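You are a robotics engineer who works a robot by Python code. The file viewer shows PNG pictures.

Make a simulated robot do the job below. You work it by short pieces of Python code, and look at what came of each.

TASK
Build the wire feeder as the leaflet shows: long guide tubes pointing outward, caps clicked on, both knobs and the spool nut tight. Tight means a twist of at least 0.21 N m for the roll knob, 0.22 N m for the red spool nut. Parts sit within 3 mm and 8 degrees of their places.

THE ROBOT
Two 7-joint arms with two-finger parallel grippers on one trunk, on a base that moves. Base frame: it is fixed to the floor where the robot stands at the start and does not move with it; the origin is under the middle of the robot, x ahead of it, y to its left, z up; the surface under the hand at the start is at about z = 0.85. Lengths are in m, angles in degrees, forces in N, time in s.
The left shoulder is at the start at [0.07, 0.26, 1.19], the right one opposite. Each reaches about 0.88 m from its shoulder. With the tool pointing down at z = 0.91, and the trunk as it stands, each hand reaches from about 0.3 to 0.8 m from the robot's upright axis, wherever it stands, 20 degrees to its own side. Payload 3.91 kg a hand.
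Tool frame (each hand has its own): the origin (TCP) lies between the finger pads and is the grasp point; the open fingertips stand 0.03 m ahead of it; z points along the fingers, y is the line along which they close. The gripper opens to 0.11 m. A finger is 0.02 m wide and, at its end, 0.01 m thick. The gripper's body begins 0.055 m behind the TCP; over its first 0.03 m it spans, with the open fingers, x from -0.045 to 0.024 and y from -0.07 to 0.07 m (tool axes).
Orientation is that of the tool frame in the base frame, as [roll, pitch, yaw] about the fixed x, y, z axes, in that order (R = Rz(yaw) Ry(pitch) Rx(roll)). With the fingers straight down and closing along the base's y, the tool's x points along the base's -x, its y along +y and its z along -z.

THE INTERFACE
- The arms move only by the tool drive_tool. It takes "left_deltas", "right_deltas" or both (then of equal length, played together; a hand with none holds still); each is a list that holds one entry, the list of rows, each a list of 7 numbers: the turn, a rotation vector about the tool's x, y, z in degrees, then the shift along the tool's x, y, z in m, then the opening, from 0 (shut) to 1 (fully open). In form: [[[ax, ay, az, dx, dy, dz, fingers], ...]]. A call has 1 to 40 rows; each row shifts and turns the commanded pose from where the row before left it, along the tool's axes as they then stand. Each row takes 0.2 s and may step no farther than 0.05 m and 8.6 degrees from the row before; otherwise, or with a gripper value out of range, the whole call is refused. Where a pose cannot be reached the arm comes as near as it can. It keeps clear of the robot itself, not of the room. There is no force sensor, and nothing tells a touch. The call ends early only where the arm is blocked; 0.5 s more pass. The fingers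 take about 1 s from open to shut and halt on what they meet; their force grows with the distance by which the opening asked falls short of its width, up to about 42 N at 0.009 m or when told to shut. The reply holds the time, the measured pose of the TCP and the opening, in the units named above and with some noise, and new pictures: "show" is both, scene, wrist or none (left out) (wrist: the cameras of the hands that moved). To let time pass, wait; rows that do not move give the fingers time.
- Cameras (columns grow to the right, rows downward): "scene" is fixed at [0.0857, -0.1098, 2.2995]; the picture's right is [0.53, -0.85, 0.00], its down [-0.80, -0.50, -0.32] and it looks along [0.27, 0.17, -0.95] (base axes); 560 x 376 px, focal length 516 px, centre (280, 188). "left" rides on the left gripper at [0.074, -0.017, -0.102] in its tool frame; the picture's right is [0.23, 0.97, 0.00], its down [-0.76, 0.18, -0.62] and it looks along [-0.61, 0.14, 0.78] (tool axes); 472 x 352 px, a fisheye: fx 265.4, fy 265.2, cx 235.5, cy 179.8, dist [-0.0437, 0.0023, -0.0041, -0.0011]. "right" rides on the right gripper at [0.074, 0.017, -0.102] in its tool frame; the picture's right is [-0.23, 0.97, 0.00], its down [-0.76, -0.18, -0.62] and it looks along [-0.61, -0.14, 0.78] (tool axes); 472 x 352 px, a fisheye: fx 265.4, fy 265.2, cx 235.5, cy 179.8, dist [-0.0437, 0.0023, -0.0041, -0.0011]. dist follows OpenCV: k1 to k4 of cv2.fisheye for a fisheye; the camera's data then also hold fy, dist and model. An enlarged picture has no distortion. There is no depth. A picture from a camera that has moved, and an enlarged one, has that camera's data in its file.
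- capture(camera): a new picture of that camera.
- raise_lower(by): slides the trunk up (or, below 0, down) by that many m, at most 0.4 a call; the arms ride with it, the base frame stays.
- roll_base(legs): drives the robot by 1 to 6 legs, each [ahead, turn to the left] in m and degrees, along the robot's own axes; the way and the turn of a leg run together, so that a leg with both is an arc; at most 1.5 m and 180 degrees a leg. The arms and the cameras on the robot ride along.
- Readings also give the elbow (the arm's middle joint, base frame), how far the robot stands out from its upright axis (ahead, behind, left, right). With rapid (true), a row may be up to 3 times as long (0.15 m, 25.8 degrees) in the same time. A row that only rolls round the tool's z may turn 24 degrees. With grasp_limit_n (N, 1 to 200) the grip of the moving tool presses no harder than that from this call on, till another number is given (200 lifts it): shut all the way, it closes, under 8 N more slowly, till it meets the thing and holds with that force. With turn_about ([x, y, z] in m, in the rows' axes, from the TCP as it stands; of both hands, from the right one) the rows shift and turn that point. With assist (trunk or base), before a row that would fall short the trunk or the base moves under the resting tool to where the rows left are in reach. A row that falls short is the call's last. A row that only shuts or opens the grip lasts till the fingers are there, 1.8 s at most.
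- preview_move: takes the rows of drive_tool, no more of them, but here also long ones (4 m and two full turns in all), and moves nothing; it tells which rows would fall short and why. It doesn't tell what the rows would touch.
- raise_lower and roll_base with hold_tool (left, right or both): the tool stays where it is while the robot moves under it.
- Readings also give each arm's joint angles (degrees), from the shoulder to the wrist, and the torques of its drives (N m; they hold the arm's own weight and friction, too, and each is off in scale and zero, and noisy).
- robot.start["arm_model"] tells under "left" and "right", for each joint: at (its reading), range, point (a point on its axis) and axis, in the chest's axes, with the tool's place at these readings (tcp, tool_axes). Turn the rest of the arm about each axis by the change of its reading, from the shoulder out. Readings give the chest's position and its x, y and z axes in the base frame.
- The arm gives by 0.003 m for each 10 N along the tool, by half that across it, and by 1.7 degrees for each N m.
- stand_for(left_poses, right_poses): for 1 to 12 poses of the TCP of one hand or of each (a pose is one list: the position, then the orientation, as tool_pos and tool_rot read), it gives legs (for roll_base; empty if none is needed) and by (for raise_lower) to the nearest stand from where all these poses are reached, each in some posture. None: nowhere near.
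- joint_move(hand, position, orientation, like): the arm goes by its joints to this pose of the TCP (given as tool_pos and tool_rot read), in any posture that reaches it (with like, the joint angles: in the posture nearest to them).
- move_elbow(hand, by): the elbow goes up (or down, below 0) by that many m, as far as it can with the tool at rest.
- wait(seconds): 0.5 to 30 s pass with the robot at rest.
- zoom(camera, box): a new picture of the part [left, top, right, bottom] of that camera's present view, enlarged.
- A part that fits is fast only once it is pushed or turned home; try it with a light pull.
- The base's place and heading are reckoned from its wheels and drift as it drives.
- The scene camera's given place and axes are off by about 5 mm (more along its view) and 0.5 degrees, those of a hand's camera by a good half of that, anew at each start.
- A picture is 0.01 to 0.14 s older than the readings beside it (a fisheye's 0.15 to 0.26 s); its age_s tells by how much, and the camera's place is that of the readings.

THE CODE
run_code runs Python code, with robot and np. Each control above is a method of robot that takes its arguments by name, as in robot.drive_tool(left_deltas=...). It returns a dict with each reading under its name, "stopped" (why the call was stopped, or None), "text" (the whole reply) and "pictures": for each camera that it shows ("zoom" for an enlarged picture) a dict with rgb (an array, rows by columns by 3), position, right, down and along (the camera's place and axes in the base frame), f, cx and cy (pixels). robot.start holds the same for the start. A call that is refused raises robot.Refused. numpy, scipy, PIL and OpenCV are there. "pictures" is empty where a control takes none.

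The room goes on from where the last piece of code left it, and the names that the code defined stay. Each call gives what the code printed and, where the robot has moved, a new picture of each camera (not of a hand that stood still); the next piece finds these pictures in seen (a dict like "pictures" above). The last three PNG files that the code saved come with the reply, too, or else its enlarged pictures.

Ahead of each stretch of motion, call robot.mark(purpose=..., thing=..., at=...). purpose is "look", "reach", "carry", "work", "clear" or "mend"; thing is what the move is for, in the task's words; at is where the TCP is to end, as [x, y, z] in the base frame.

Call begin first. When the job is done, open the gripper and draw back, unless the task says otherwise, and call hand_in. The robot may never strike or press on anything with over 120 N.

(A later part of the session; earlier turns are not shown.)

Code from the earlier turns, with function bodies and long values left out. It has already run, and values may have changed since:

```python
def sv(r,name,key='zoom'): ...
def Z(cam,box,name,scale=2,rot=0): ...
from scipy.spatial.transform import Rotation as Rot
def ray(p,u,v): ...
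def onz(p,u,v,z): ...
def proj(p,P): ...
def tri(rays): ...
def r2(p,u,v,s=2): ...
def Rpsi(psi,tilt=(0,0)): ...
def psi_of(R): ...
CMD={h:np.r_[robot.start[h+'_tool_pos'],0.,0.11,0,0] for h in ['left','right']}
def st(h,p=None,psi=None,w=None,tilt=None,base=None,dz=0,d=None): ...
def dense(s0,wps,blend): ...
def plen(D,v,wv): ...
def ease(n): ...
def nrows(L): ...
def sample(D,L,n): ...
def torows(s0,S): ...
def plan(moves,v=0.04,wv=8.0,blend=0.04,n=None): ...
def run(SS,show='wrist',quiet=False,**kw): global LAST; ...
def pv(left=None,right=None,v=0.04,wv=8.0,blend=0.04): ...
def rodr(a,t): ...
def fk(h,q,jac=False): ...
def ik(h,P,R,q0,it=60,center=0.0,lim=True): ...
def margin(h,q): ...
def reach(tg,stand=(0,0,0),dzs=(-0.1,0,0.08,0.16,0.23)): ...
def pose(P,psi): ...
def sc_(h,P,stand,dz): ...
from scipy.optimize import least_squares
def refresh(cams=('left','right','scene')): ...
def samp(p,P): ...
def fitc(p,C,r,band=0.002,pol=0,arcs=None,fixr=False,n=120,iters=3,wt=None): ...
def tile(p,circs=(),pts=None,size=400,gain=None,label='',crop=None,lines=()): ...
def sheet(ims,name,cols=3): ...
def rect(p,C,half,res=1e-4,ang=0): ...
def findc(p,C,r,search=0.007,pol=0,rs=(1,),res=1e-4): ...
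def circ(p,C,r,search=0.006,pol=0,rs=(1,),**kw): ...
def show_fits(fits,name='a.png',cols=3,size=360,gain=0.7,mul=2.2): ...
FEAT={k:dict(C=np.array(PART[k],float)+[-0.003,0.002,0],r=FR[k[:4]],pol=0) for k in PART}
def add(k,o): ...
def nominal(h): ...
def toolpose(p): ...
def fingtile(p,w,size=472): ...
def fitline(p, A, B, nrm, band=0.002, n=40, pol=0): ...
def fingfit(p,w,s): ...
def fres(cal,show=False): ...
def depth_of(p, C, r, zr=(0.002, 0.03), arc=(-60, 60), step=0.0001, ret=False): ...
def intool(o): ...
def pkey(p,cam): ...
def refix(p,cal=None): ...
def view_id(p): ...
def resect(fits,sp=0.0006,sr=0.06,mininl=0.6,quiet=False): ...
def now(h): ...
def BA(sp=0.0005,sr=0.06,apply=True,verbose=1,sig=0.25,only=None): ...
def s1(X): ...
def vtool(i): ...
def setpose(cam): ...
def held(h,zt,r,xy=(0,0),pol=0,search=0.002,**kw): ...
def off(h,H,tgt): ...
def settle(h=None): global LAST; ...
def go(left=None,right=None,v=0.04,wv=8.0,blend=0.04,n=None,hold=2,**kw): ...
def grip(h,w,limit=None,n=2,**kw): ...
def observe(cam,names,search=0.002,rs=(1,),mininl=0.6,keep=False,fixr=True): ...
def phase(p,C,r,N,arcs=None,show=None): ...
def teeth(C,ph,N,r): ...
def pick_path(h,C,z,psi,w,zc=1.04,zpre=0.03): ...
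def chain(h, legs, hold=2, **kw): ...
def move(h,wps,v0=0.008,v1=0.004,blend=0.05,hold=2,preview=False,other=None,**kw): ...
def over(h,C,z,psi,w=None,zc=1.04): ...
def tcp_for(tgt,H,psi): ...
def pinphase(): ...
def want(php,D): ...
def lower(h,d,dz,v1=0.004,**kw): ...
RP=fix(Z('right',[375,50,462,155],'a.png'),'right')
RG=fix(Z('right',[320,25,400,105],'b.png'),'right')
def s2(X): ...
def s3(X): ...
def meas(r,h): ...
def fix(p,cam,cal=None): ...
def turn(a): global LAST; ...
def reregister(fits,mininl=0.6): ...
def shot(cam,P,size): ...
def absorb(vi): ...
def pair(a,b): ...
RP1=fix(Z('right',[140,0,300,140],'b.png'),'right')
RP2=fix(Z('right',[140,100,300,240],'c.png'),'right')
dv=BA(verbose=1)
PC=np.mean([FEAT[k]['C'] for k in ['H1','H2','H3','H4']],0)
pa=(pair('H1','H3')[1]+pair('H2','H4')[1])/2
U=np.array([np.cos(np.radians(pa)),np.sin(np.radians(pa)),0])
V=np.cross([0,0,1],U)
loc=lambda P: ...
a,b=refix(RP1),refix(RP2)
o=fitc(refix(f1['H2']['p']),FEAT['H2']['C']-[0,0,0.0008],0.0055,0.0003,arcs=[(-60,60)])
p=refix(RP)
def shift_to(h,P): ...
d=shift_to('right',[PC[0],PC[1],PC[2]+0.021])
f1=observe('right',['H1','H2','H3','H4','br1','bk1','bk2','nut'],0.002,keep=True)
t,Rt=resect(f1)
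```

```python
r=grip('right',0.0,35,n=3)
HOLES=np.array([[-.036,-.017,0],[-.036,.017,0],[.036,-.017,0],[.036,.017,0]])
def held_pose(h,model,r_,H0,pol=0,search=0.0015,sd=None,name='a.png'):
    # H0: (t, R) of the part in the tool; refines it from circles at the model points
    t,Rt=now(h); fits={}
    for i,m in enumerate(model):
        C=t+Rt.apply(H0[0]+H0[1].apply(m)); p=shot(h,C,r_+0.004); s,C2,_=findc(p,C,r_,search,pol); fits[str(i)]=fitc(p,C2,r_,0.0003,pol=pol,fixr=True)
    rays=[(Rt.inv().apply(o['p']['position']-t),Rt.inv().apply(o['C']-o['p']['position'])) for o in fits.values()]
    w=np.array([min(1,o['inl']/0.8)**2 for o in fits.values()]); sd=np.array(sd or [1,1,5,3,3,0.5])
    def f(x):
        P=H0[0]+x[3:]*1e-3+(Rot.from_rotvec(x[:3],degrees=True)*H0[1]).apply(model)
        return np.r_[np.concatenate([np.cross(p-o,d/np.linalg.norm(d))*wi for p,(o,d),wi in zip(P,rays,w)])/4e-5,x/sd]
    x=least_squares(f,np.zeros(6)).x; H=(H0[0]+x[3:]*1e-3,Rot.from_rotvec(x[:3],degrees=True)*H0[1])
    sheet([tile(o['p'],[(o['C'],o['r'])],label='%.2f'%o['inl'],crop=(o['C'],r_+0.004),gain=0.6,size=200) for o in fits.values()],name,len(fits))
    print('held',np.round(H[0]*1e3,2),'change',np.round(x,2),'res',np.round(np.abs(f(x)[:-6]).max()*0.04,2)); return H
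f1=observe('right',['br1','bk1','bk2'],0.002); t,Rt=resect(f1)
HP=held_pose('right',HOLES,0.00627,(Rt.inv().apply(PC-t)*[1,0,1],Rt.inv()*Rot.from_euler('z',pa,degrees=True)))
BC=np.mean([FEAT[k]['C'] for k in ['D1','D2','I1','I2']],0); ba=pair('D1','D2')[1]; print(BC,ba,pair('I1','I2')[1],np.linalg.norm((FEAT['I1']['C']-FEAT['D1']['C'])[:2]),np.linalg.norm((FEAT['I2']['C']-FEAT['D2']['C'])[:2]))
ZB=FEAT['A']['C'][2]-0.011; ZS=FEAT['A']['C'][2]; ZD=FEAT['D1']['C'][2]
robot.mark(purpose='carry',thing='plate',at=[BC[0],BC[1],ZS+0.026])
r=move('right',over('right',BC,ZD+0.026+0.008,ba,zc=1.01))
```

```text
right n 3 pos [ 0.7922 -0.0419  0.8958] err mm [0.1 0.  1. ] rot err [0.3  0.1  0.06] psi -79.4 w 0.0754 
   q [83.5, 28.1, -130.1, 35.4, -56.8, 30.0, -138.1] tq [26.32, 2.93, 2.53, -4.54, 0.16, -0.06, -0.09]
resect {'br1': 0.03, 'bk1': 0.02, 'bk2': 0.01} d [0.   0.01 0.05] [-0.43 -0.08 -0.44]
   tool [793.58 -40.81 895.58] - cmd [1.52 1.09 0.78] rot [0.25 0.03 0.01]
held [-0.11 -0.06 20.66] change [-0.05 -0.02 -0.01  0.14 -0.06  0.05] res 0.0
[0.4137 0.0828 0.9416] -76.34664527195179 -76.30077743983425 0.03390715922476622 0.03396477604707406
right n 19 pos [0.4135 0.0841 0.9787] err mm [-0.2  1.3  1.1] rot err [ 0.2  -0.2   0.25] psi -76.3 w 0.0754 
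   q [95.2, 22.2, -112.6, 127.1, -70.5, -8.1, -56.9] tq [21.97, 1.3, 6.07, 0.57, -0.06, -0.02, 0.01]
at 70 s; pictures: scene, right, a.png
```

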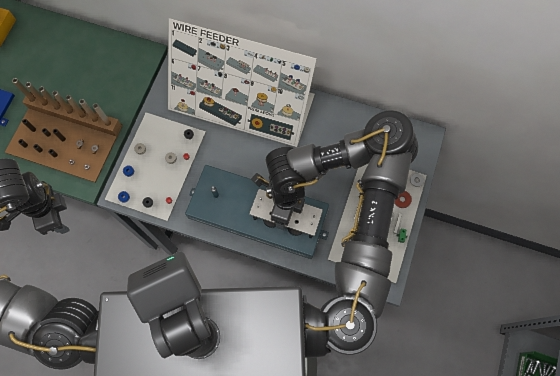

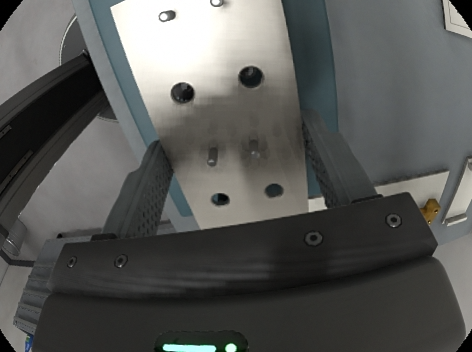

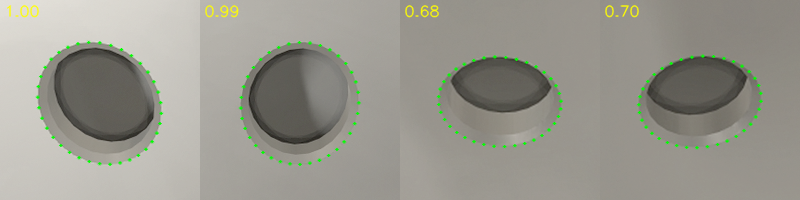

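```python
HP=held_pose('right',HOLES,0.00627,HP)
t,Rt=now('right'); ims=[]; PS={}
for m,k in zip(HOLES,['D1','I1','D2','I2']):
    C=t+Rt.apply(HP[0]+HP[1].apply(m)); p=shot('right',C,0.012); PS[k]=p
    ims.append(tile(p,[(FEAT[k]['C'],FEAT[k]['r'])],crop=(C,0.009),gain=0.5,size=500,label=k))
sheet(ims,'b.png',2)
refresh(['scene']); SS=fix(Z('scene',[240,175,333,237],'c.png'),'scene')
```

```text
held [-0.07 -0.07 20.75] change [-0.03 -0.02  0.01  0.04 -0.01  0.09] res 0.01
at 70 s; pictures: a.png, b.png, c.png
```

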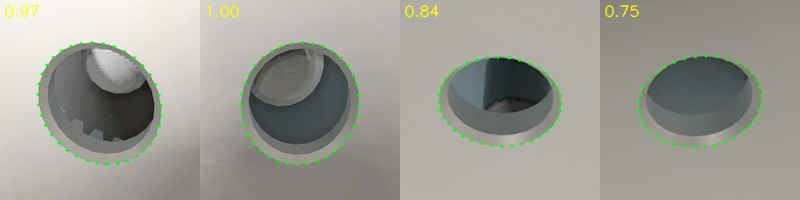

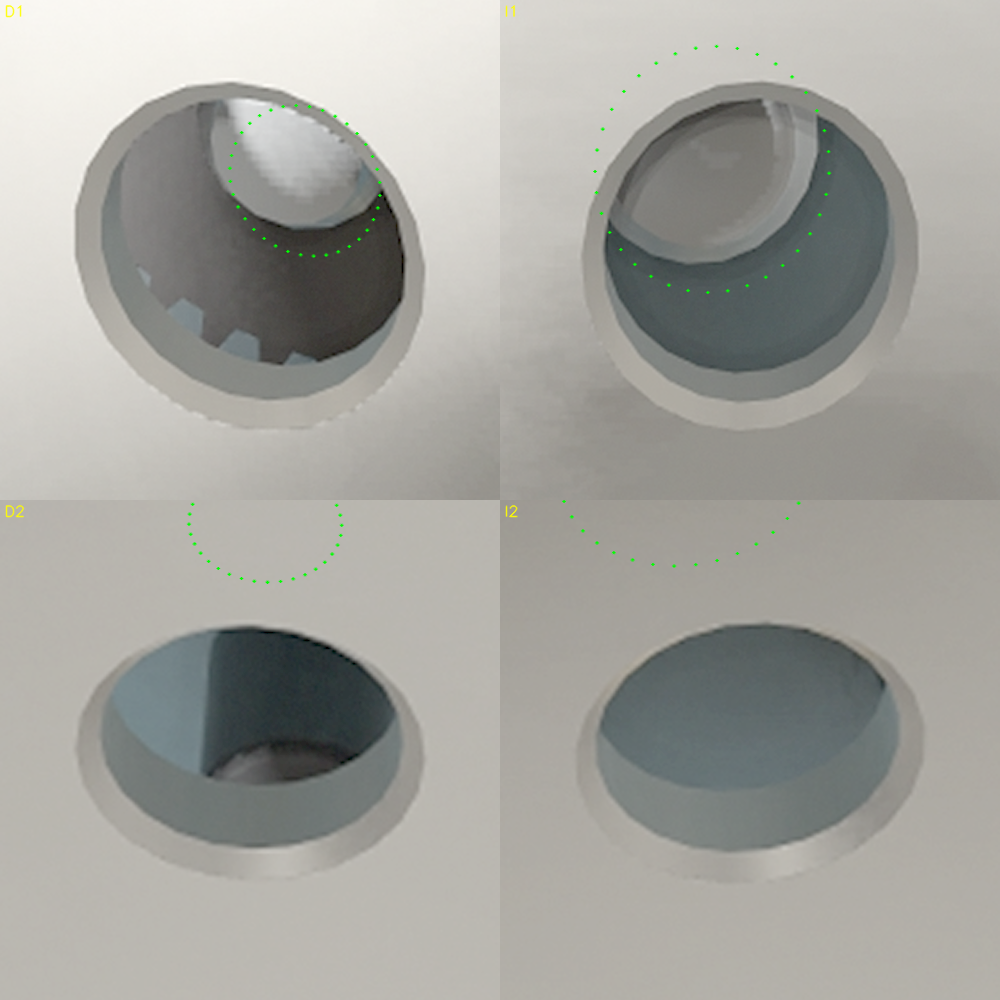

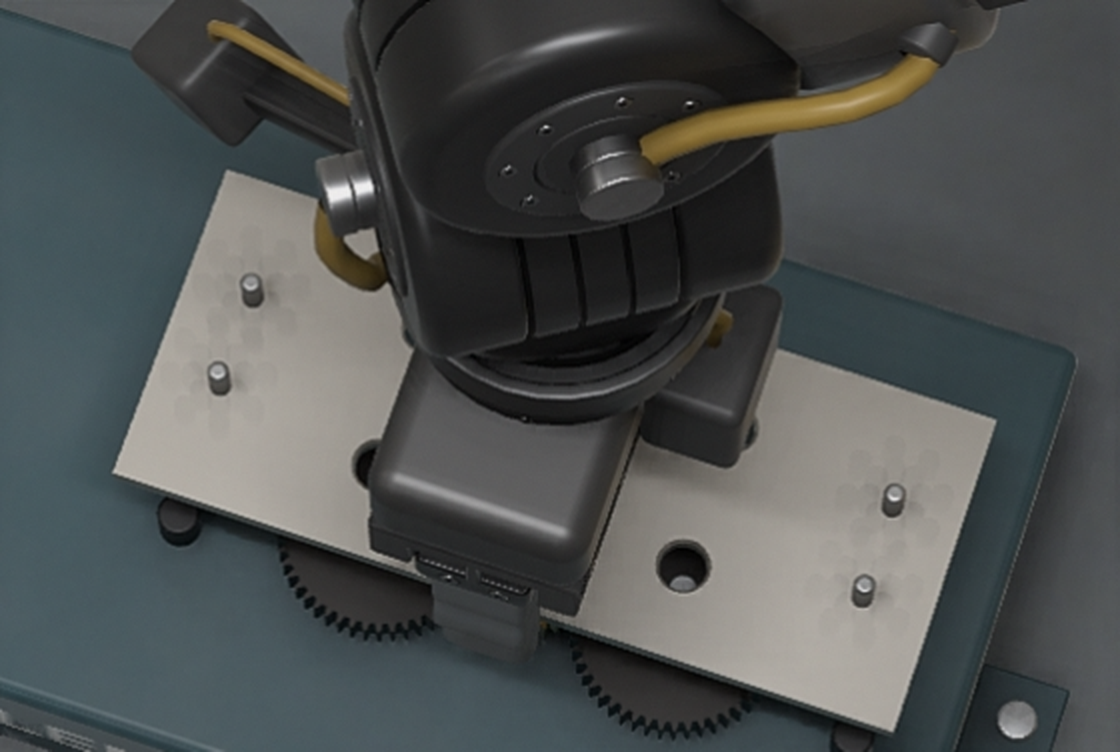

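```python
def arcfit(p,k,guess,arc=(115,245),band=0.0006,pol=-1):
    return fitc(p,FEAT[k]['C']+np.r_[guess,0],FEAT[k]['r'],band,pol=pol,arcs=[arc],fixr=True)
g=(-0.0007,0.001)
f1={'D1':arcfit(PS['D1'],'D1',g,(130,250)),'I1':arcfit(PS['I1'],'I1',g,(110,230))}; show_fits(f1,'a.png',cols=2,size=400,gain=0.5)
t,Rt=resect(f1,sp=0.001)
def plate_err():
    t,Rt=now('right'); c=t+Rt.apply(HP[0]); R=Rt*HP[1]; e=R.as_euler('ZYX',degrees=True); print('centre',np.round(c*1e3,2),'to go',np.round((BC-c)[:2]*1e3,2),'yaw to go %.2f'%(ba-e[0]),'tilt',np.round(e[1:],2)); return (BC-c)[:2],ba-e[0],c
d,da,c=plate_err()
```

```text
D1 [0.3882 0.1149 0.9436] r 2.97 inl 0.82
I1 [0.4211 0.123  0.9396] r 4.95 inl 0.92
resect {'D1': 0.02, 'I1': 0.03} d [-0.01 -0.01 -0.02] [ 0.53 -1.14  0.11]
   tool [414.73  83.86 979.37] - cmd [1.05 1.04 1.8 ] rot [ 0.21 -0.33  0.29]
centre [414.63  83.64 958.62] to go [-0.95 -0.82] yaw to go 0.31 tilt [-0.4   0.13]
at 70 s; pictures: a.png
```

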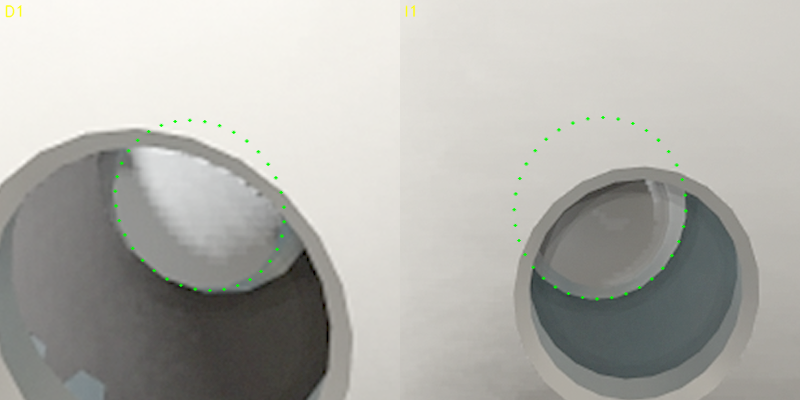

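```python
r=lower('right',d,-0.0122,psi=CMD['right'][3]+da,tilt=(-0.15,0.3),v1=0.003)
t,Rt=now('right'); ims=[]
for m,k in zip(HOLES,['D1','I1','D2','I2']):
    C=t+Rt.apply(HP[0]+HP[1].apply(m)); PS[k]=shot('right',C,0.012)
f1={}
for k,arc in [('D1',(60,300)),('I1',(100,260)),('D2',(110,250))]:
    s,C2,_=findc(PS[k],FEAT[k]['C'],FEAT[k]['r'],0.002,-1); f1[k]=fitc(PS[k],C2,FEAT[k]['r'],0.0004,pol=-1,arcs=[arc],fixr=True)
show_fits(f1,'a.png',cols=3,size=400,gain=0.5,mul=2.6)
t,Rt=resect(f1,sp=0.001); d,da,c=plate_err()
```

```text
right n 5 pos [0.4123 0.083  0.9661] err mm [-0.5  1.   0.7] rot err [-0.05  0.1   0.07] psi -76.0 w 0.0754 
   q [93.5, 22.4, -113.2, 126.7, -70.0, -10.6, -58.1] tq [22.04, 1.49, 5.46, 0.62, -0.11, -0.02, 0.01]
D1 [0.3875 0.1133 0.9436] r 2.97 inl 0.84
I1 [0.4213 0.1198 0.9396] r 4.95 inl 0.46
D2 [0.4047 0.0435 0.9436] r 2.96 inl 1.00
resect {'D1': 0.06, 'D2': 0.06} d [-0.03 -0.02 -0.09] [ 1.19  0.45 -0.05]
   tool [414.11  83.19 966.79] - cmd [1.38 1.19 1.41] rot [0.12 0.04 0.03]
centre [414.03  83.22 946.03] to go [-0.36 -0.4 ] yaw to go -0.26 tilt [0.26 0.37]
at 71 s; pictures: scene, right, a.png
```

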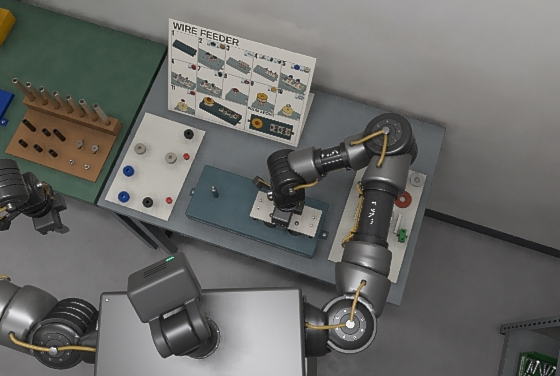

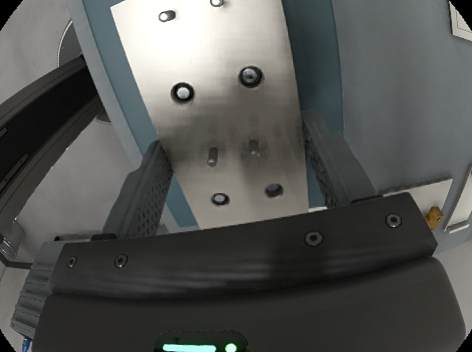

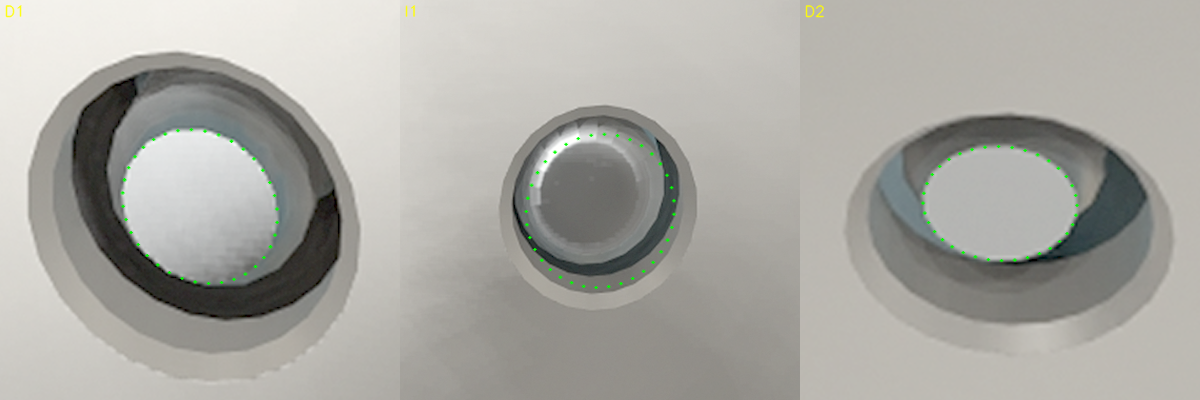

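```python
dz=-(c[2]-0.0048-ZS)
s1_=st('right',d=d,dz=-0.001,psi=CMD['right'][3]+da*0.8,tilt=(0.1,0.0))
r=move('right',[s1_,st('right',base=s1_,dz=-0.003),st('right',base=s1_,dz=dz+0.001)],v0=0.0015,v1=0.002,blend=0.001)
f1=observe('right',['D1','I1','D2','I2'],0.002); show_fits(f1,'a.png',cols=4,size=250,gain=0.5)
t,Rt=resect(f1,sp=0.001); HP2=held_pose('right',HOLES[:2],0.00627,HP,name='b.png'); d,da,c=plate_err()
```

```text
right n 9 pos [0.4118 0.0829 0.9379] err mm [-0.6  1.3  1.5] rot err [ 0.    0.2  -0.04] psi -76.2 w 0.0754 
   q [89.6, 22.1, -114.6, 123.7, -68.9, -13.8, -60.9] tq [19.8, 1.26, 5.08, 0.86, -0.07, -0.18, -0.07]
D1 [0.3896 0.1129 0.9436] r 2.97 inl 0.35
I1 [0.4206 0.1225 0.9396] r 4.95 inl 0.28
D2 [0.4046 0.0456 0.9436] r 2.96 inl 0.36
I2 [0.4376 0.052  0.9395] r 4.97 inl 0.45
Traceback (most recent call last):
  File "code64", line 6, in <module>
    t,Rt=resect(f1,sp=0.001); HP2=held_pose('right',HOLES[:2],0.00627,HP,name='b.png'); d,da,c=plate_err()
         ~~~~~~^^^^^^^^^^^^^
  File "code28", line 22, in resect
    p=next(iter(fits.values()))['p']; cam=p['cam']; pos0,R0_=p['raw0']; k=CAL[cam]
      ~~~~^^^^^^^^^^^^^^^^^^^^^
StopIteration
at 73 s; pictures: scene, right, a.png
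```

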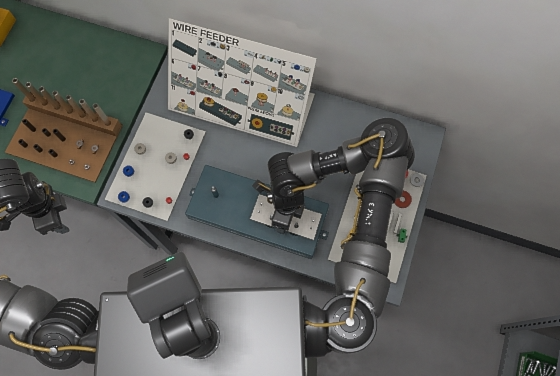

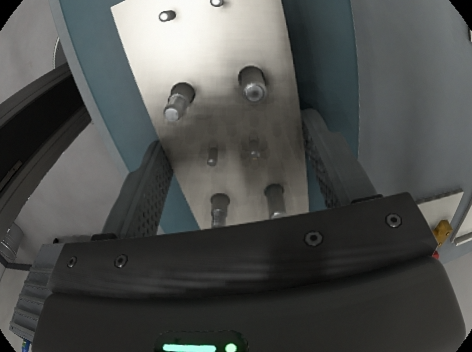

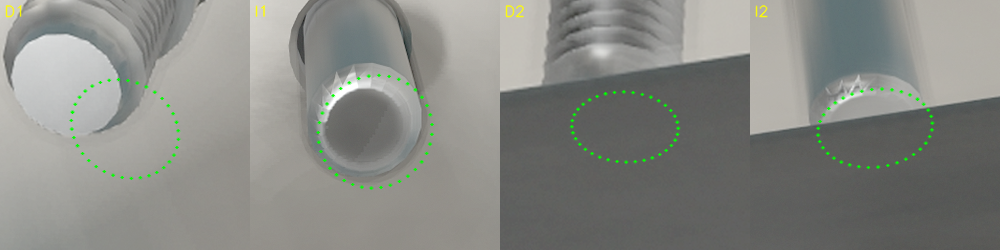

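```python
for k in ['D1','D2','I1','I2']: FEAT[k]['pol']=0
f1=observe('right',['D1','I1'],0.003); show_fits(f1,'a.png',cols=4,size=250,gain=0.6)
t,Rt=resect(f1,sp=0.001,mininl=0.45); HP2=held_pose('right',HOLES[:2],0.00627,HP,name='b.png'); d,da,c=plate_err()
refresh(['scene']); SS=fix(Z('scene',[240,175,333,237],'c.png'),'scene')
```

```text
D1 [0.3867 0.1155 0.9436] r 2.97 inl 0.94
I1 [0.4202 0.123  0.9396] r 4.95 inl 0.39
resect {'D1': 0.01} d [-0.01 -0.01  0.01] [ 1.99 -1.62  0.2 ]
   tool [413.67  82.45 938.02] - cmd [1.3  0.86 1.63] rot [ 0.03  0.23 -0.17]
held [-0.05 -0.05 20.77] change [-0.02 -0.05 -0.02  0.02  0.02  0.02] res 0.0
centre [413.55  82.44 917.27] to go [0.13 0.38] yaw to go -0.25 tilt [0.16 0.21]
at 73 s; pictures: a.png, b.png, c.png
```

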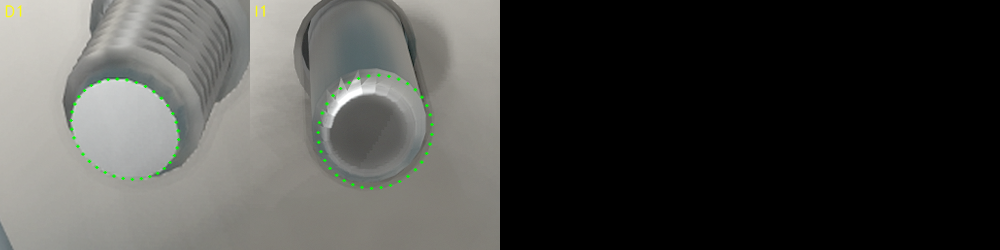

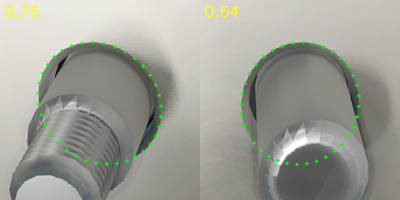

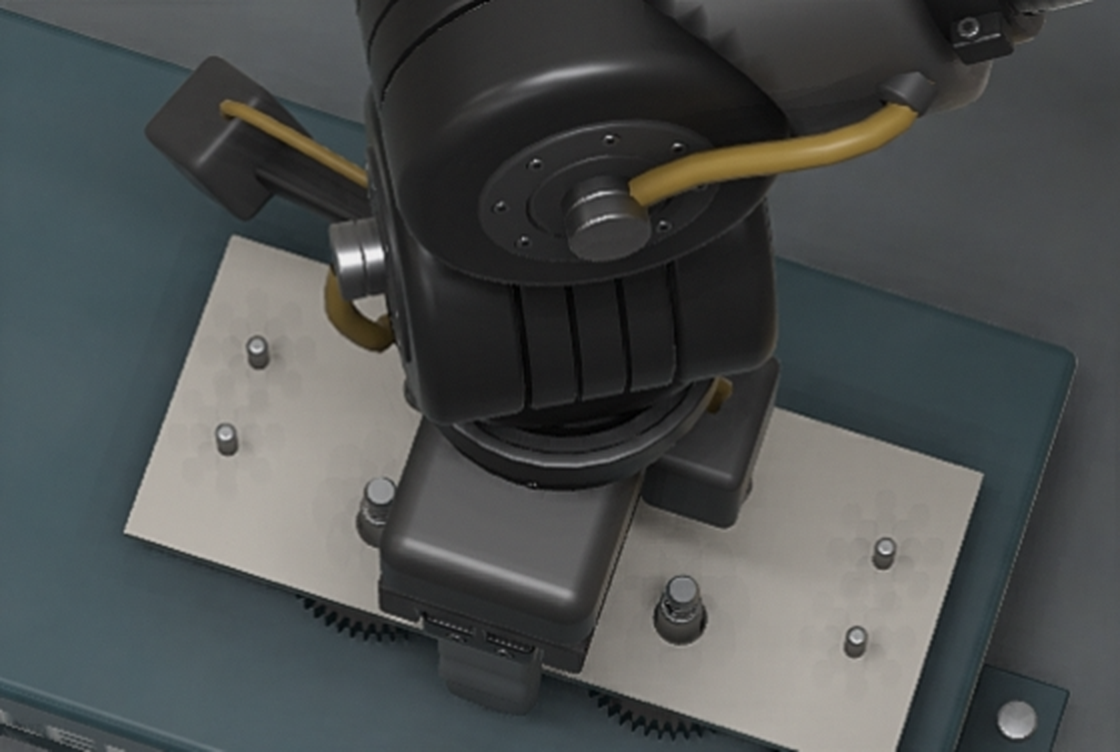

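```python
robot.mark(purpose='clear',thing='plate',at=list(CMD['right'][:3]))
r=grip('right',0.09,n=3)
f1=observe('right',['D1'],0.003); t,Rt=resect(f1,sp=0.001)
ZP=ZS+0.005
UB=np.array([np.cos(np.radians(ba)),np.sin(np.radians(ba)),0]); VB=np.cross([0,0,1],UB)
def BP(u,v,z): return np.r_[(BC+UB*u*1e-3+VB*v*1e-3)[:2],z]
def bloc(P): return np.round(np.array([(P-BC)@UB,(P-BC)@VB,P[2]])*1e3,2)
for n,(u,v) in {'pk1':(-76,-11),'pk2':(-76,11),'pg1':(0,-11),'pg2':(0,11),'pb1':(76,-11),'pb2':(76,11)}.items(): FEAT[n]=dict(C=BP(u,v,ZP+0.0118),r=0.0014,pol=0)
f2=observe('right',['pk1','pk2','pg1','pg2'],0.001,rs=(.9,1,1.1))
refresh(['scene']); f3=observe('scene',['pk1','pk2','pb1','pb2'],0.001,rs=(.9,1,1.1))
show_fits({**f2,**{'s'+k:o for k,o in f3.items()}},'a.png',cols=4,size=250,gain=0.7)
for k,o in list(f2.items())+list(f3.items()): print(k,bloc(o['C']))
HP2=held_pose('right',HOLES[:2],0.00627,HP,name='b.png'); d,da,c=plate_err()
```

```text
right n 3 pos [0.4118 0.0831 0.9377] err mm [-0.6  1.5  1.3] rot err [ 0.    0.2  -0.04] psi -76.2 w 0.0897 
   q [89.6, 22.1, -114.6, 123.7, -68.9, -13.8, -60.9] tq [21.31, 0.85, 6.02, 0.59, -0.1, -0.05, -0.17]
resect {'D1': 0.01} d [-0.01 -0.01  0.01] [ 2.01 -1.6   0.19]
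   tool [413.67  82.66 937.82] - cmd [1.3  1.06 1.44] rot [ 0.04  0.22 -0.17]
pk1 [0.3846 0.1537 0.929 ] r 1.34 inl 1.00
pg1 [0.4028 0.0797 0.929 ] r 1.78 inl 0.70
pg2 [0.4242 0.0849 0.929 ] r 1.83 inl 0.66
spk1 [0.3845 0.1536 0.929 ] r 1.58 inl 0.88
spk2 [0.4059 0.1589 0.929 ] r 1.69 inl 0.97
spb1 [0.4209 0.0063 0.929 ] r 1.59 inl 0.90
spb2 [0.4423 0.0115 0.929 ] r 1.58 inl 0.97
pk1 [-75.69 -11.52 929.05]
pg1 [  0.47 -11.28 929.05]
pg2 [  0.44  10.74 929.05]
pk1 [-75.68 -11.62 929.05]
pk2 [-75.76  10.43 929.05]
pb1 [ 76.1  -11.04 929.05]
pb2 [ 76.03  11.03 929.05]
held [-0.16 -0.08 20.72] change [ 0.04  0.08 -0.02 -0.09 -0.   -0.03] res 0.0
centre [413.55  82.64 917.07] to go [0.13 0.18] yaw to go -0.25 tilt [0.15 0.2 ]
at 74 s; pictures: scene, right, a.png, b.png
```

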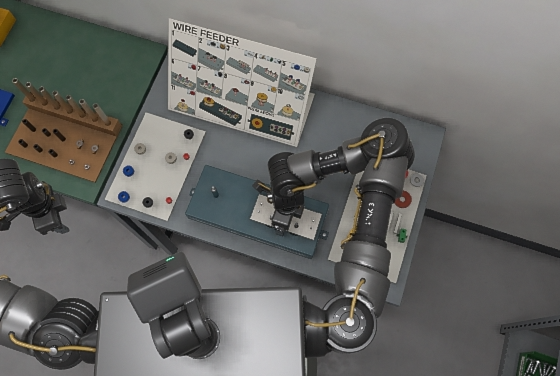

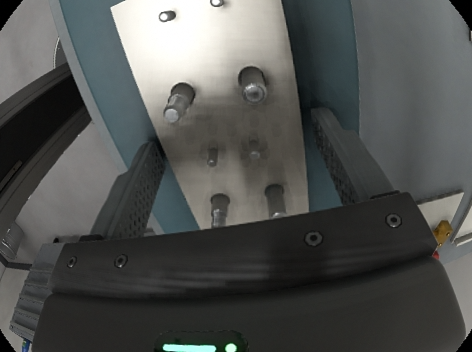

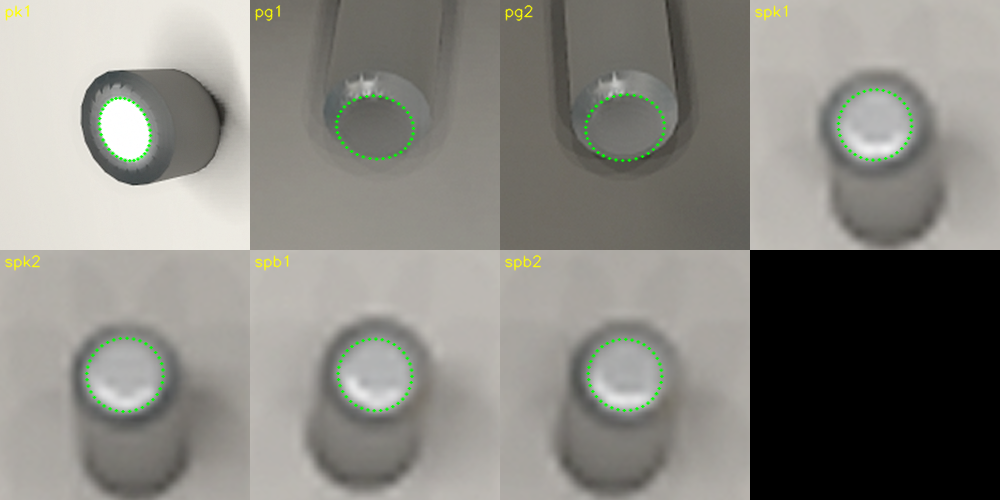

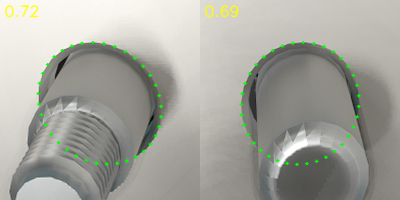

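```python
for n,(u,v) in {'pk1':(-75.8,-11.57),'pk2':(-75.85,10.43),'pg1':(0.2,-11.28),'pg2':(0.15,10.72),'pb1':(76.15,-11.0),'pb2':(76.08,11.0)}.items(): FEAT[n].update(C=BP(u,v,ZP+0.0118),r=0.00135)
BIAS={'right':np.array([1.3,1.0,1.4])*1e-3,'left':np.array([0.8,-1.0,-0.2])*1e-3}
ZM=FEAT['steelB']['C'][2]-0.014; print(ZM)
G,ga=pair('br1','br2'); psi=ga-90; print(G,ga,psi)
robot.mark(purpose='reach',thing='brass guide',at=[G[0],G[1],ZM+0.038])
P_=np.r_[G[:2],ZM+0.038]-BIAS['right']
r=move('right',over('right',P_,P_[2]+0.028,psi,0.047,zc=1.0),v1=0.008)
if r:
    f1=observe('right',['br1','br2','bk1','bk2','nut','spool'],0.003,keep=True); show_fits(f1,'a.png',cols=6,size=200); t,Rt=resect(f1,sp=0.001)
    Z('right',[130,40,330,200],'b.png')
```

```text
0.8571301077106983
[ 0.7052 -0.0699  0.8769] -92.9669478919341 -182.9669478919341
right n 21 pos [ 0.7045 -0.0698  0.9219] err mm [0.6 1.1 0.2] rot err [-0.1   0.1   0.13] psi -183.0 w 0.0474 
   q [88.8, 48.0, -115.3, 78.3, -64.0, 4.3, -21.4] tq [22.05, 1.44, 5.55, -1.51, -0.08, -0.05, -0.03]
br1 [ 0.7047 -0.058   0.8769] r 2.94 inl 0.32
br2 [ 0.7035 -0.0801  0.8769] r 2.95 inl 0.40
bk1 [ 0.6229 -0.0658  0.8769] r 2.86 inl 1.00
bk2 [ 0.6131 -0.083   0.8768] r 2.91 inl 0.37
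nut [ 0.7178 -0.1283  0.876 ] r 4.34 inl 1.00
spool [ 0.4732 -0.139   0.9021] r 8.19 inl 0.34
resect {'bk1': 0.02, 'nut': 0.02} d [0.   0.   0.05] [ 1.23 -0.72 -0.42]
   tool [705.2  -69.68 921.68] - cmd [ 1.32  1.19 -0.05] rot [-0.05  0.07  0.09]
at 79 s; pictures: scene, right, a.png, b.png
```

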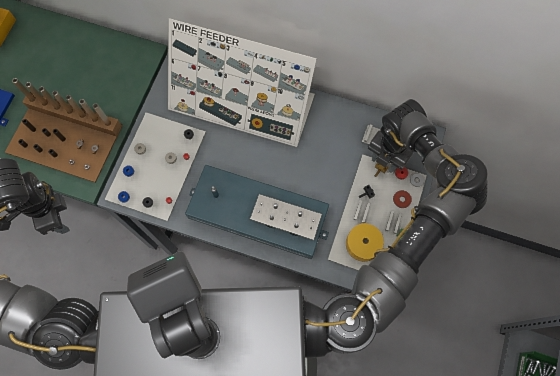

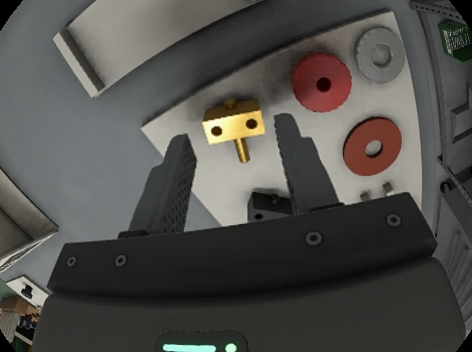

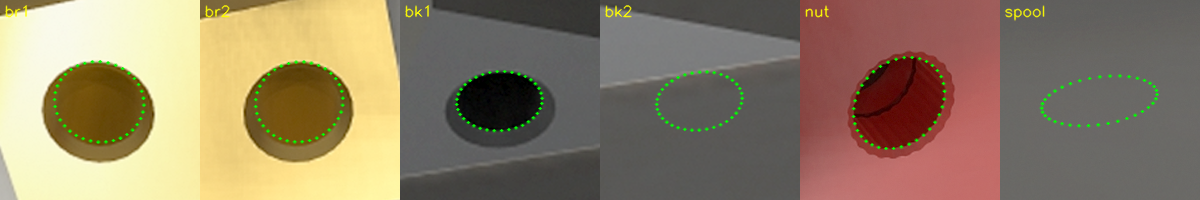

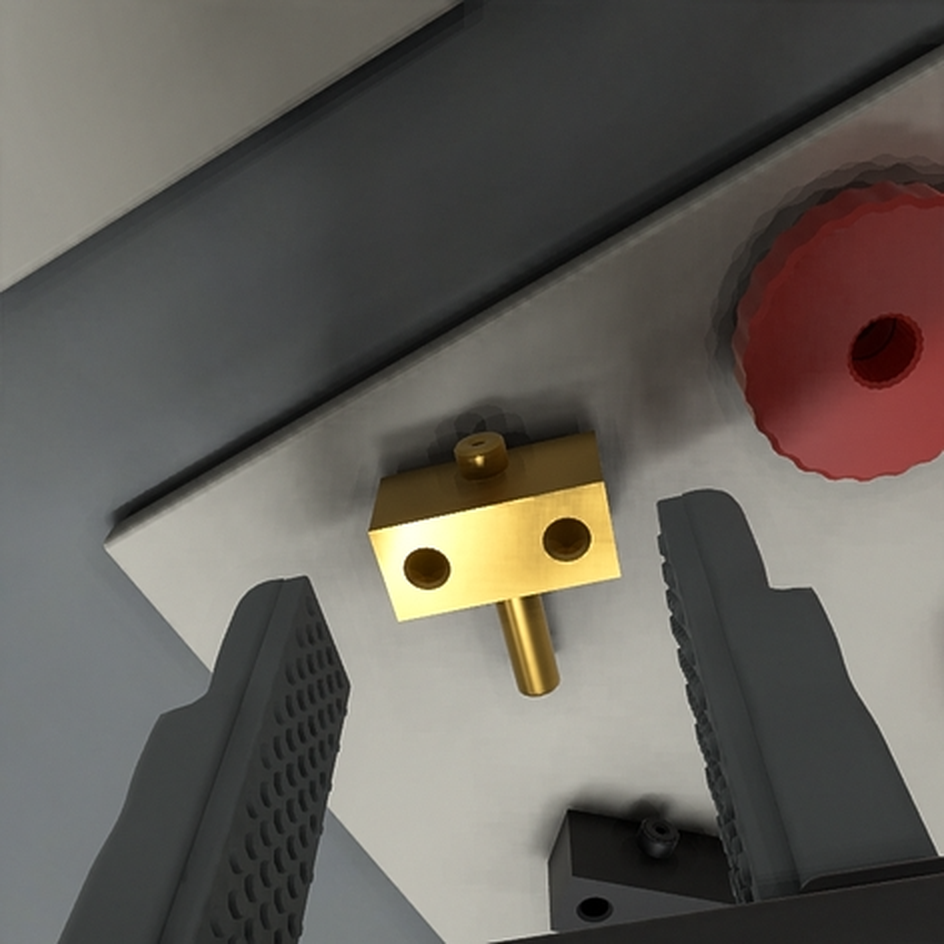

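```python
for k in ['br1','br2']: FEAT[k+'o']=dict(C=FEAT[k]['C']+[0,0,0.0006],r=0.00365,pol=0)
f2=observe('right',['br1o','br2o'],0.0015,rs=(.97,1,1.03))
FEAT['washer'].update(C=np.array([0.7255,-0.181,0.862]),r=0.009); FEAT['brake'].update(C=np.array([0.654,-0.17,0.860]),r=0.0082)
f2.update(observe('right',['washer','brake'],0.004,rs=(.88,.94,1,1.06))); show_fits(f2,'a.png',cols=4,size=300)
p=fix(robot.zoom(camera='right',box=[130,40,330,200])['pictures']['zoom'],'right')
zt=FEAT['br1o']['C'][2]; cs=[onz(p,u/2,v/2,zt) for u,v in [(369,531),(604,482),(621,577),(398,621)]]; print([round(np.linalg.norm(cs[i]-cs[i-1])*1e3,2) for i in range(4)],np.mean(cs,0))
from scipy.optimize import minimize_scalar
def zdrop(p,P,uv): return minimize_scalar(lambda h:np.linalg.norm(proj(p,P-[0,0,h])[0]-np.array(uv)/2),bounds=(0,0.06),method='bounded').x
print('height',zdrop(p,cs[0],(382,478)),zdrop(p,cs[1],(594,433)))
RN=fix(Z('right',[280,15,420,185],'b.png'),'right')
```

```text
br1o [ 0.7057 -0.0587  0.8775] r 3.67 inl 1.00
br2o [ 0.7044 -0.0807  0.8775] r 3.67 inl 1.00
washer [ 0.7277 -0.1789  0.862 ] r 8.87 inl 0.79
brake [ 0.6519 -0.1703  0.86  ] r 8.18 inl 0.98
[np.float64(16.06), np.float64(35.9), np.float64(15.98), np.float64(36.1)] [ 0.705  -0.0698  0.8775]
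height 0.019650477445612984 0.019188314854137065
at 79 s; pictures: a.png, b.png
```

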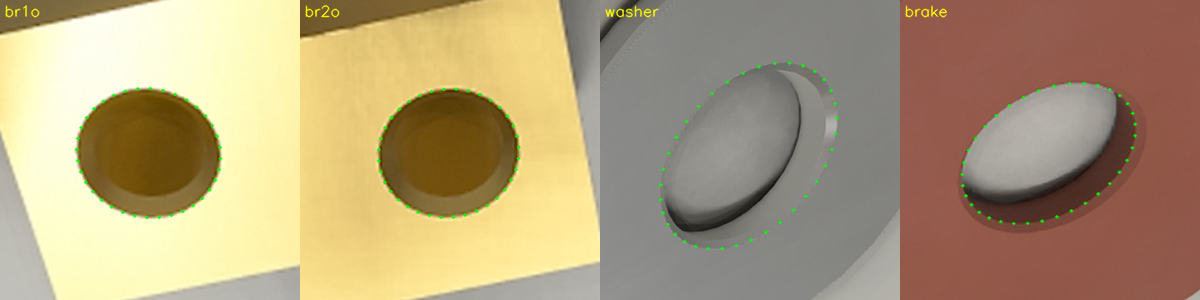

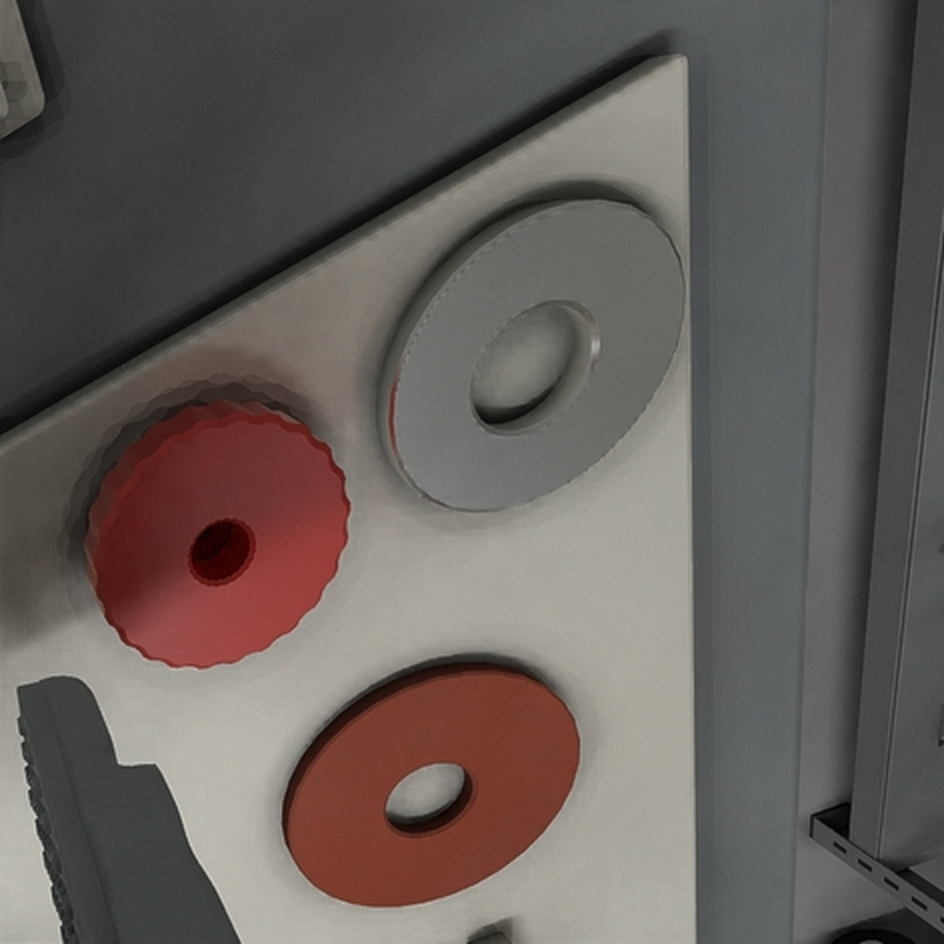

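```python
add('brake',f2['brake']); KEEP={'brake':f2['brake'],'washer':f2['washer']}
G=(f2['br1o']['C']+f2['br2o']['C'])/2; ga=np.degrees(np.arctan2(*(f2['br2o']['C']-f2['br1o']['C'])[1::-1]))
d=shift_to('right',[G[0],G[1],0.8775+0.018])
r=lower('right',d[:2],d[2],psi=CMD['right'][3]+((ga-90-psi_of(now('right')[1])+180)%360-180))
r=grip('right',0.0,25,n=3)
GH=np.array([[0,-.011,0],[0,.011,0]])
t,Rt=now('right')
HG=held_pose('right',GH,0.00367,(np.array([0,0,t[2]-0.8775]),Rt.inv()*Rot.from_euler('z',psi_of(Rt),degrees=True)),sd=[.3,.3,3,3,3,0.8])
print(HG[1].as_euler('xyz',degrees=True))
```

```text
right n 6 pos [ 0.7034 -0.0704  0.8963] err mm [-0.3  0.6  0.7] rot err [-0.1   0.1   0.04] psi -183.1 w 0.0474 
   q [85.6, 47.0, -115.4, 75.8, -61.4, 3.7, -22.4] tq [22.19, 2.64, 6.14, -0.92, -0.15, 0.01, 0.07]
right n 3 pos [ 0.7036 -0.0704  0.8963] err mm [-0.1  0.6  0.7] rot err [-0.1   0.1   0.04] psi -183.1 w 0.0356 
   q [85.6, 46.9, -115.4, 75.7, -61.3, 3.7, -22.4] tq [21.7, 1.41, 5.39, -1.53, -0.08, -0.04, 0.12]
held [ 0.33 -0.09 18.28] change [ 0.02  0.    0.15  0.33 -0.09 -0.39] res 0.0
[-179.9548    0.0207 -179.8462]
at 81 s; pictures: scene, right, a.png
```

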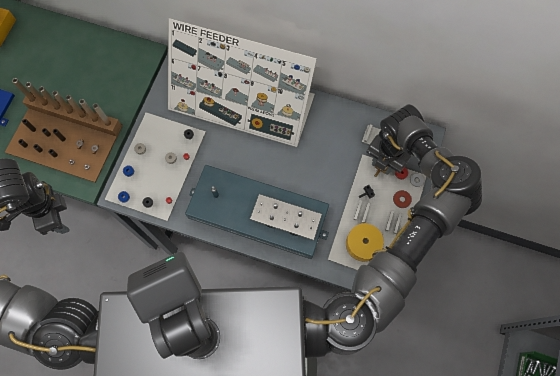

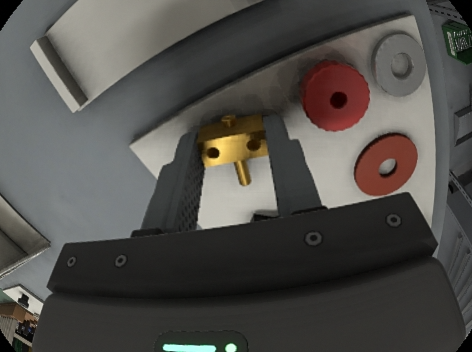

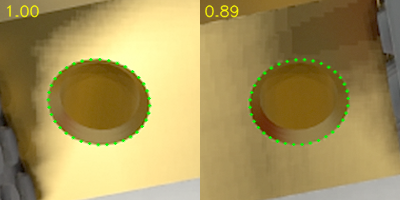

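```python
def gtarget(a,b):
    G,ga=pair(a,b); return G,ga-90     # part x axis (away from the camera) direction
def gerr(H,G,gx,h='right'):
    t,Rt=now(h); R=Rt*H[1]; c=t+Rt.apply(H[0]); b=c+R.apply([0,0,-0.02]); e=R.as_euler('ZYX',degrees=True); da=(gx-e[0]+180)%360-180
    print('bottom',bloc(b),'to go',np.round((G-b)[:2]*1e3,2),'yaw to go %.2f'%da,'tilt',np.round(e[1:],2)); return (G-b)[:2],da,b
G,gx=gtarget('pb1','pb2'); print(G,gx)
psi=gx-0.15; xy=tcp_for(G,HG[0],psi)-BIAS['right'][:2]
robot.mark(purpose='carry',thing='brass guide',at=[G[0],G[1],ZP+0.038])
r=move('right',over('right',xy,ZP+0.012+0.0383+0.004-0.001,psi,zc=1.01))
if r:
    f1=observe('right',['D2','I2','pg1','pg2','D1'],0.003); show_fits(f1,'b.png',cols=6,size=200); t,Rt=resect(f1,sp=0.001)
    HG=held_pose('right',GH,0.00367,HG,sd=[.3,.3,1,1,1,0.3]); d,da,b=gerr(HG,G,gx)
    Z('right',[150,30,320,200],'c.png')
```

```text
[0.4316 0.0089 0.929 ] -76.16434113416764
right n 22 pos [0.4294 0.0087 0.9722] err mm [-1.1  1.2  1.7] rot err [0.1  0.   0.28] psi -76.3 w 0.0356 
   q [93.6, 34.5, -115.4, 134.9, -70.8, -14.1, -62.1] tq [18.46, 0.7, 4.59, 1.4, -0.16, -0.01, 0.0]
D2 [0.4038 0.044  0.9436] r 2.96 inl 1.00
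I2 [0.437  0.0521 0.9395] r 4.97 inl 0.85
pg1 [0.4009 0.0803 0.929 ] r 1.35 inl 1.00
resect {'D2': 0.02, 'I2': 0.02, 'pg1': 0.01} d [-0.   -0.02 -0.02] [ 1.7  -0.32 -0.48]
   tool [432.46   8.21 971.92] - cmd [1.95 0.65 1.38] rot [ 0.05 -0.06  0.12]
held [ 0.33 -0.09 18.25] change [ 0.01  0.   -0.06  0.01 -0.   -0.03] res 0.0
bottom [ 76.65   0.47 933.67] to go [-0.58  0.41] yaw to go 0.36 tilt [-0.08 -0.11]
at 86 s; pictures: scene, right, b.png, a.png, c.png
```

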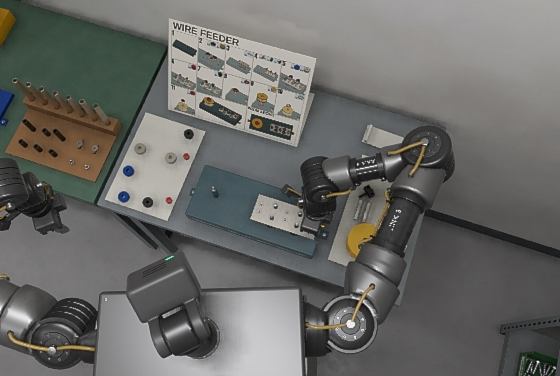

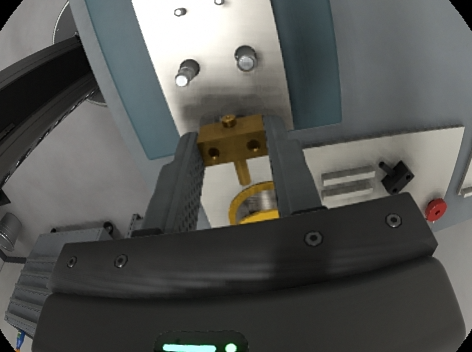

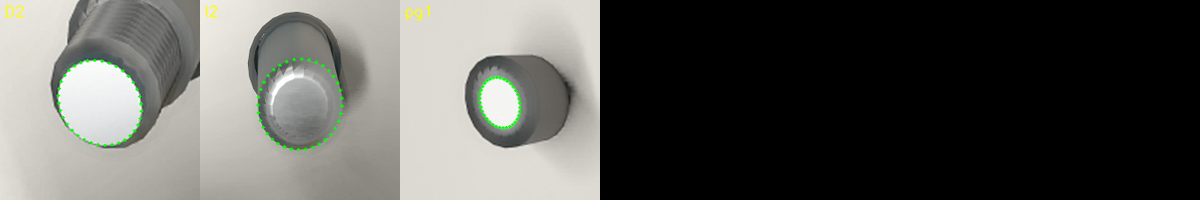

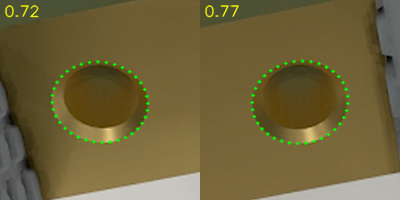

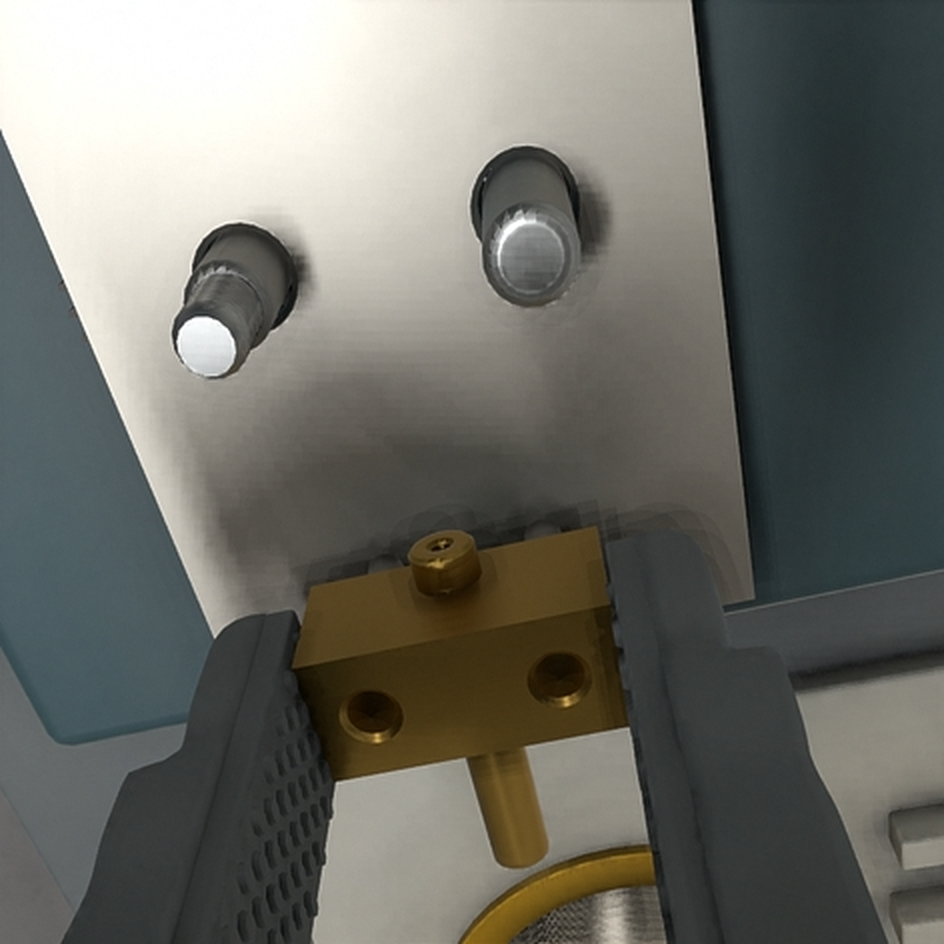

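```python
def insert(h,d,dz,first=0.003,v=0.003,**kw):
    s1_=st(h,d=d,dz=-first,**kw)
    return move(h,[s1_,st(h,base=s1_,dz=-0.002),st(h,base=s1_,dz=dz+first)],v0=0.002,v1=v,blend=0.001)
r=insert('right',d,-(b[2]-ZP)-0.0007,psi=CMD['right'][3]+da)
f1=observe('right',['D2','I2','pg1','pg2'],0.003); t,Rt=resect(f1,sp=0.001)
HG2=held_pose('right',GH,0.00367,HG,sd=[.3,.3,1,1,1,1]); d,da,b=gerr(HG2,G,gx)
Z('right',[180,80,290,190],'c.png')
```

```text
right n 6 pos [0.4309 0.0094 0.9557] err mm [1.  1.5 2.3] rot err [-0.    0.1   0.05] psi -76.0 w 0.0356 
   q [91.0, 34.2, -115.9, 133.0, -70.2, -16.2, -64.3] tq [18.86, 0.97, 5.33, 1.64, -0.16, 0.0, -0.07]
resect {'D2': 0.21, 'I2': 0.17, 'pg1': 0.16} d [-0.05 -0.03  0.  ] [ 1.26  0.04 -0.42]
   tool [431.57   8.85 954.28] - cmd [1.64 0.89 0.86] rot [ 0.15 -0.04 -0.01]
held [ 0.33 -0.1  18.21] change [-0.   -0.    0.05 -0.   -0.   -0.04] res 0.0
bottom [ 75.81  -0.32 916.07] to go [ 0.39 -0.22] yaw to go -0.07 tilt [-0.06 -0.22]
at 87 s; pictures: scene, right, a.png, c.png
```

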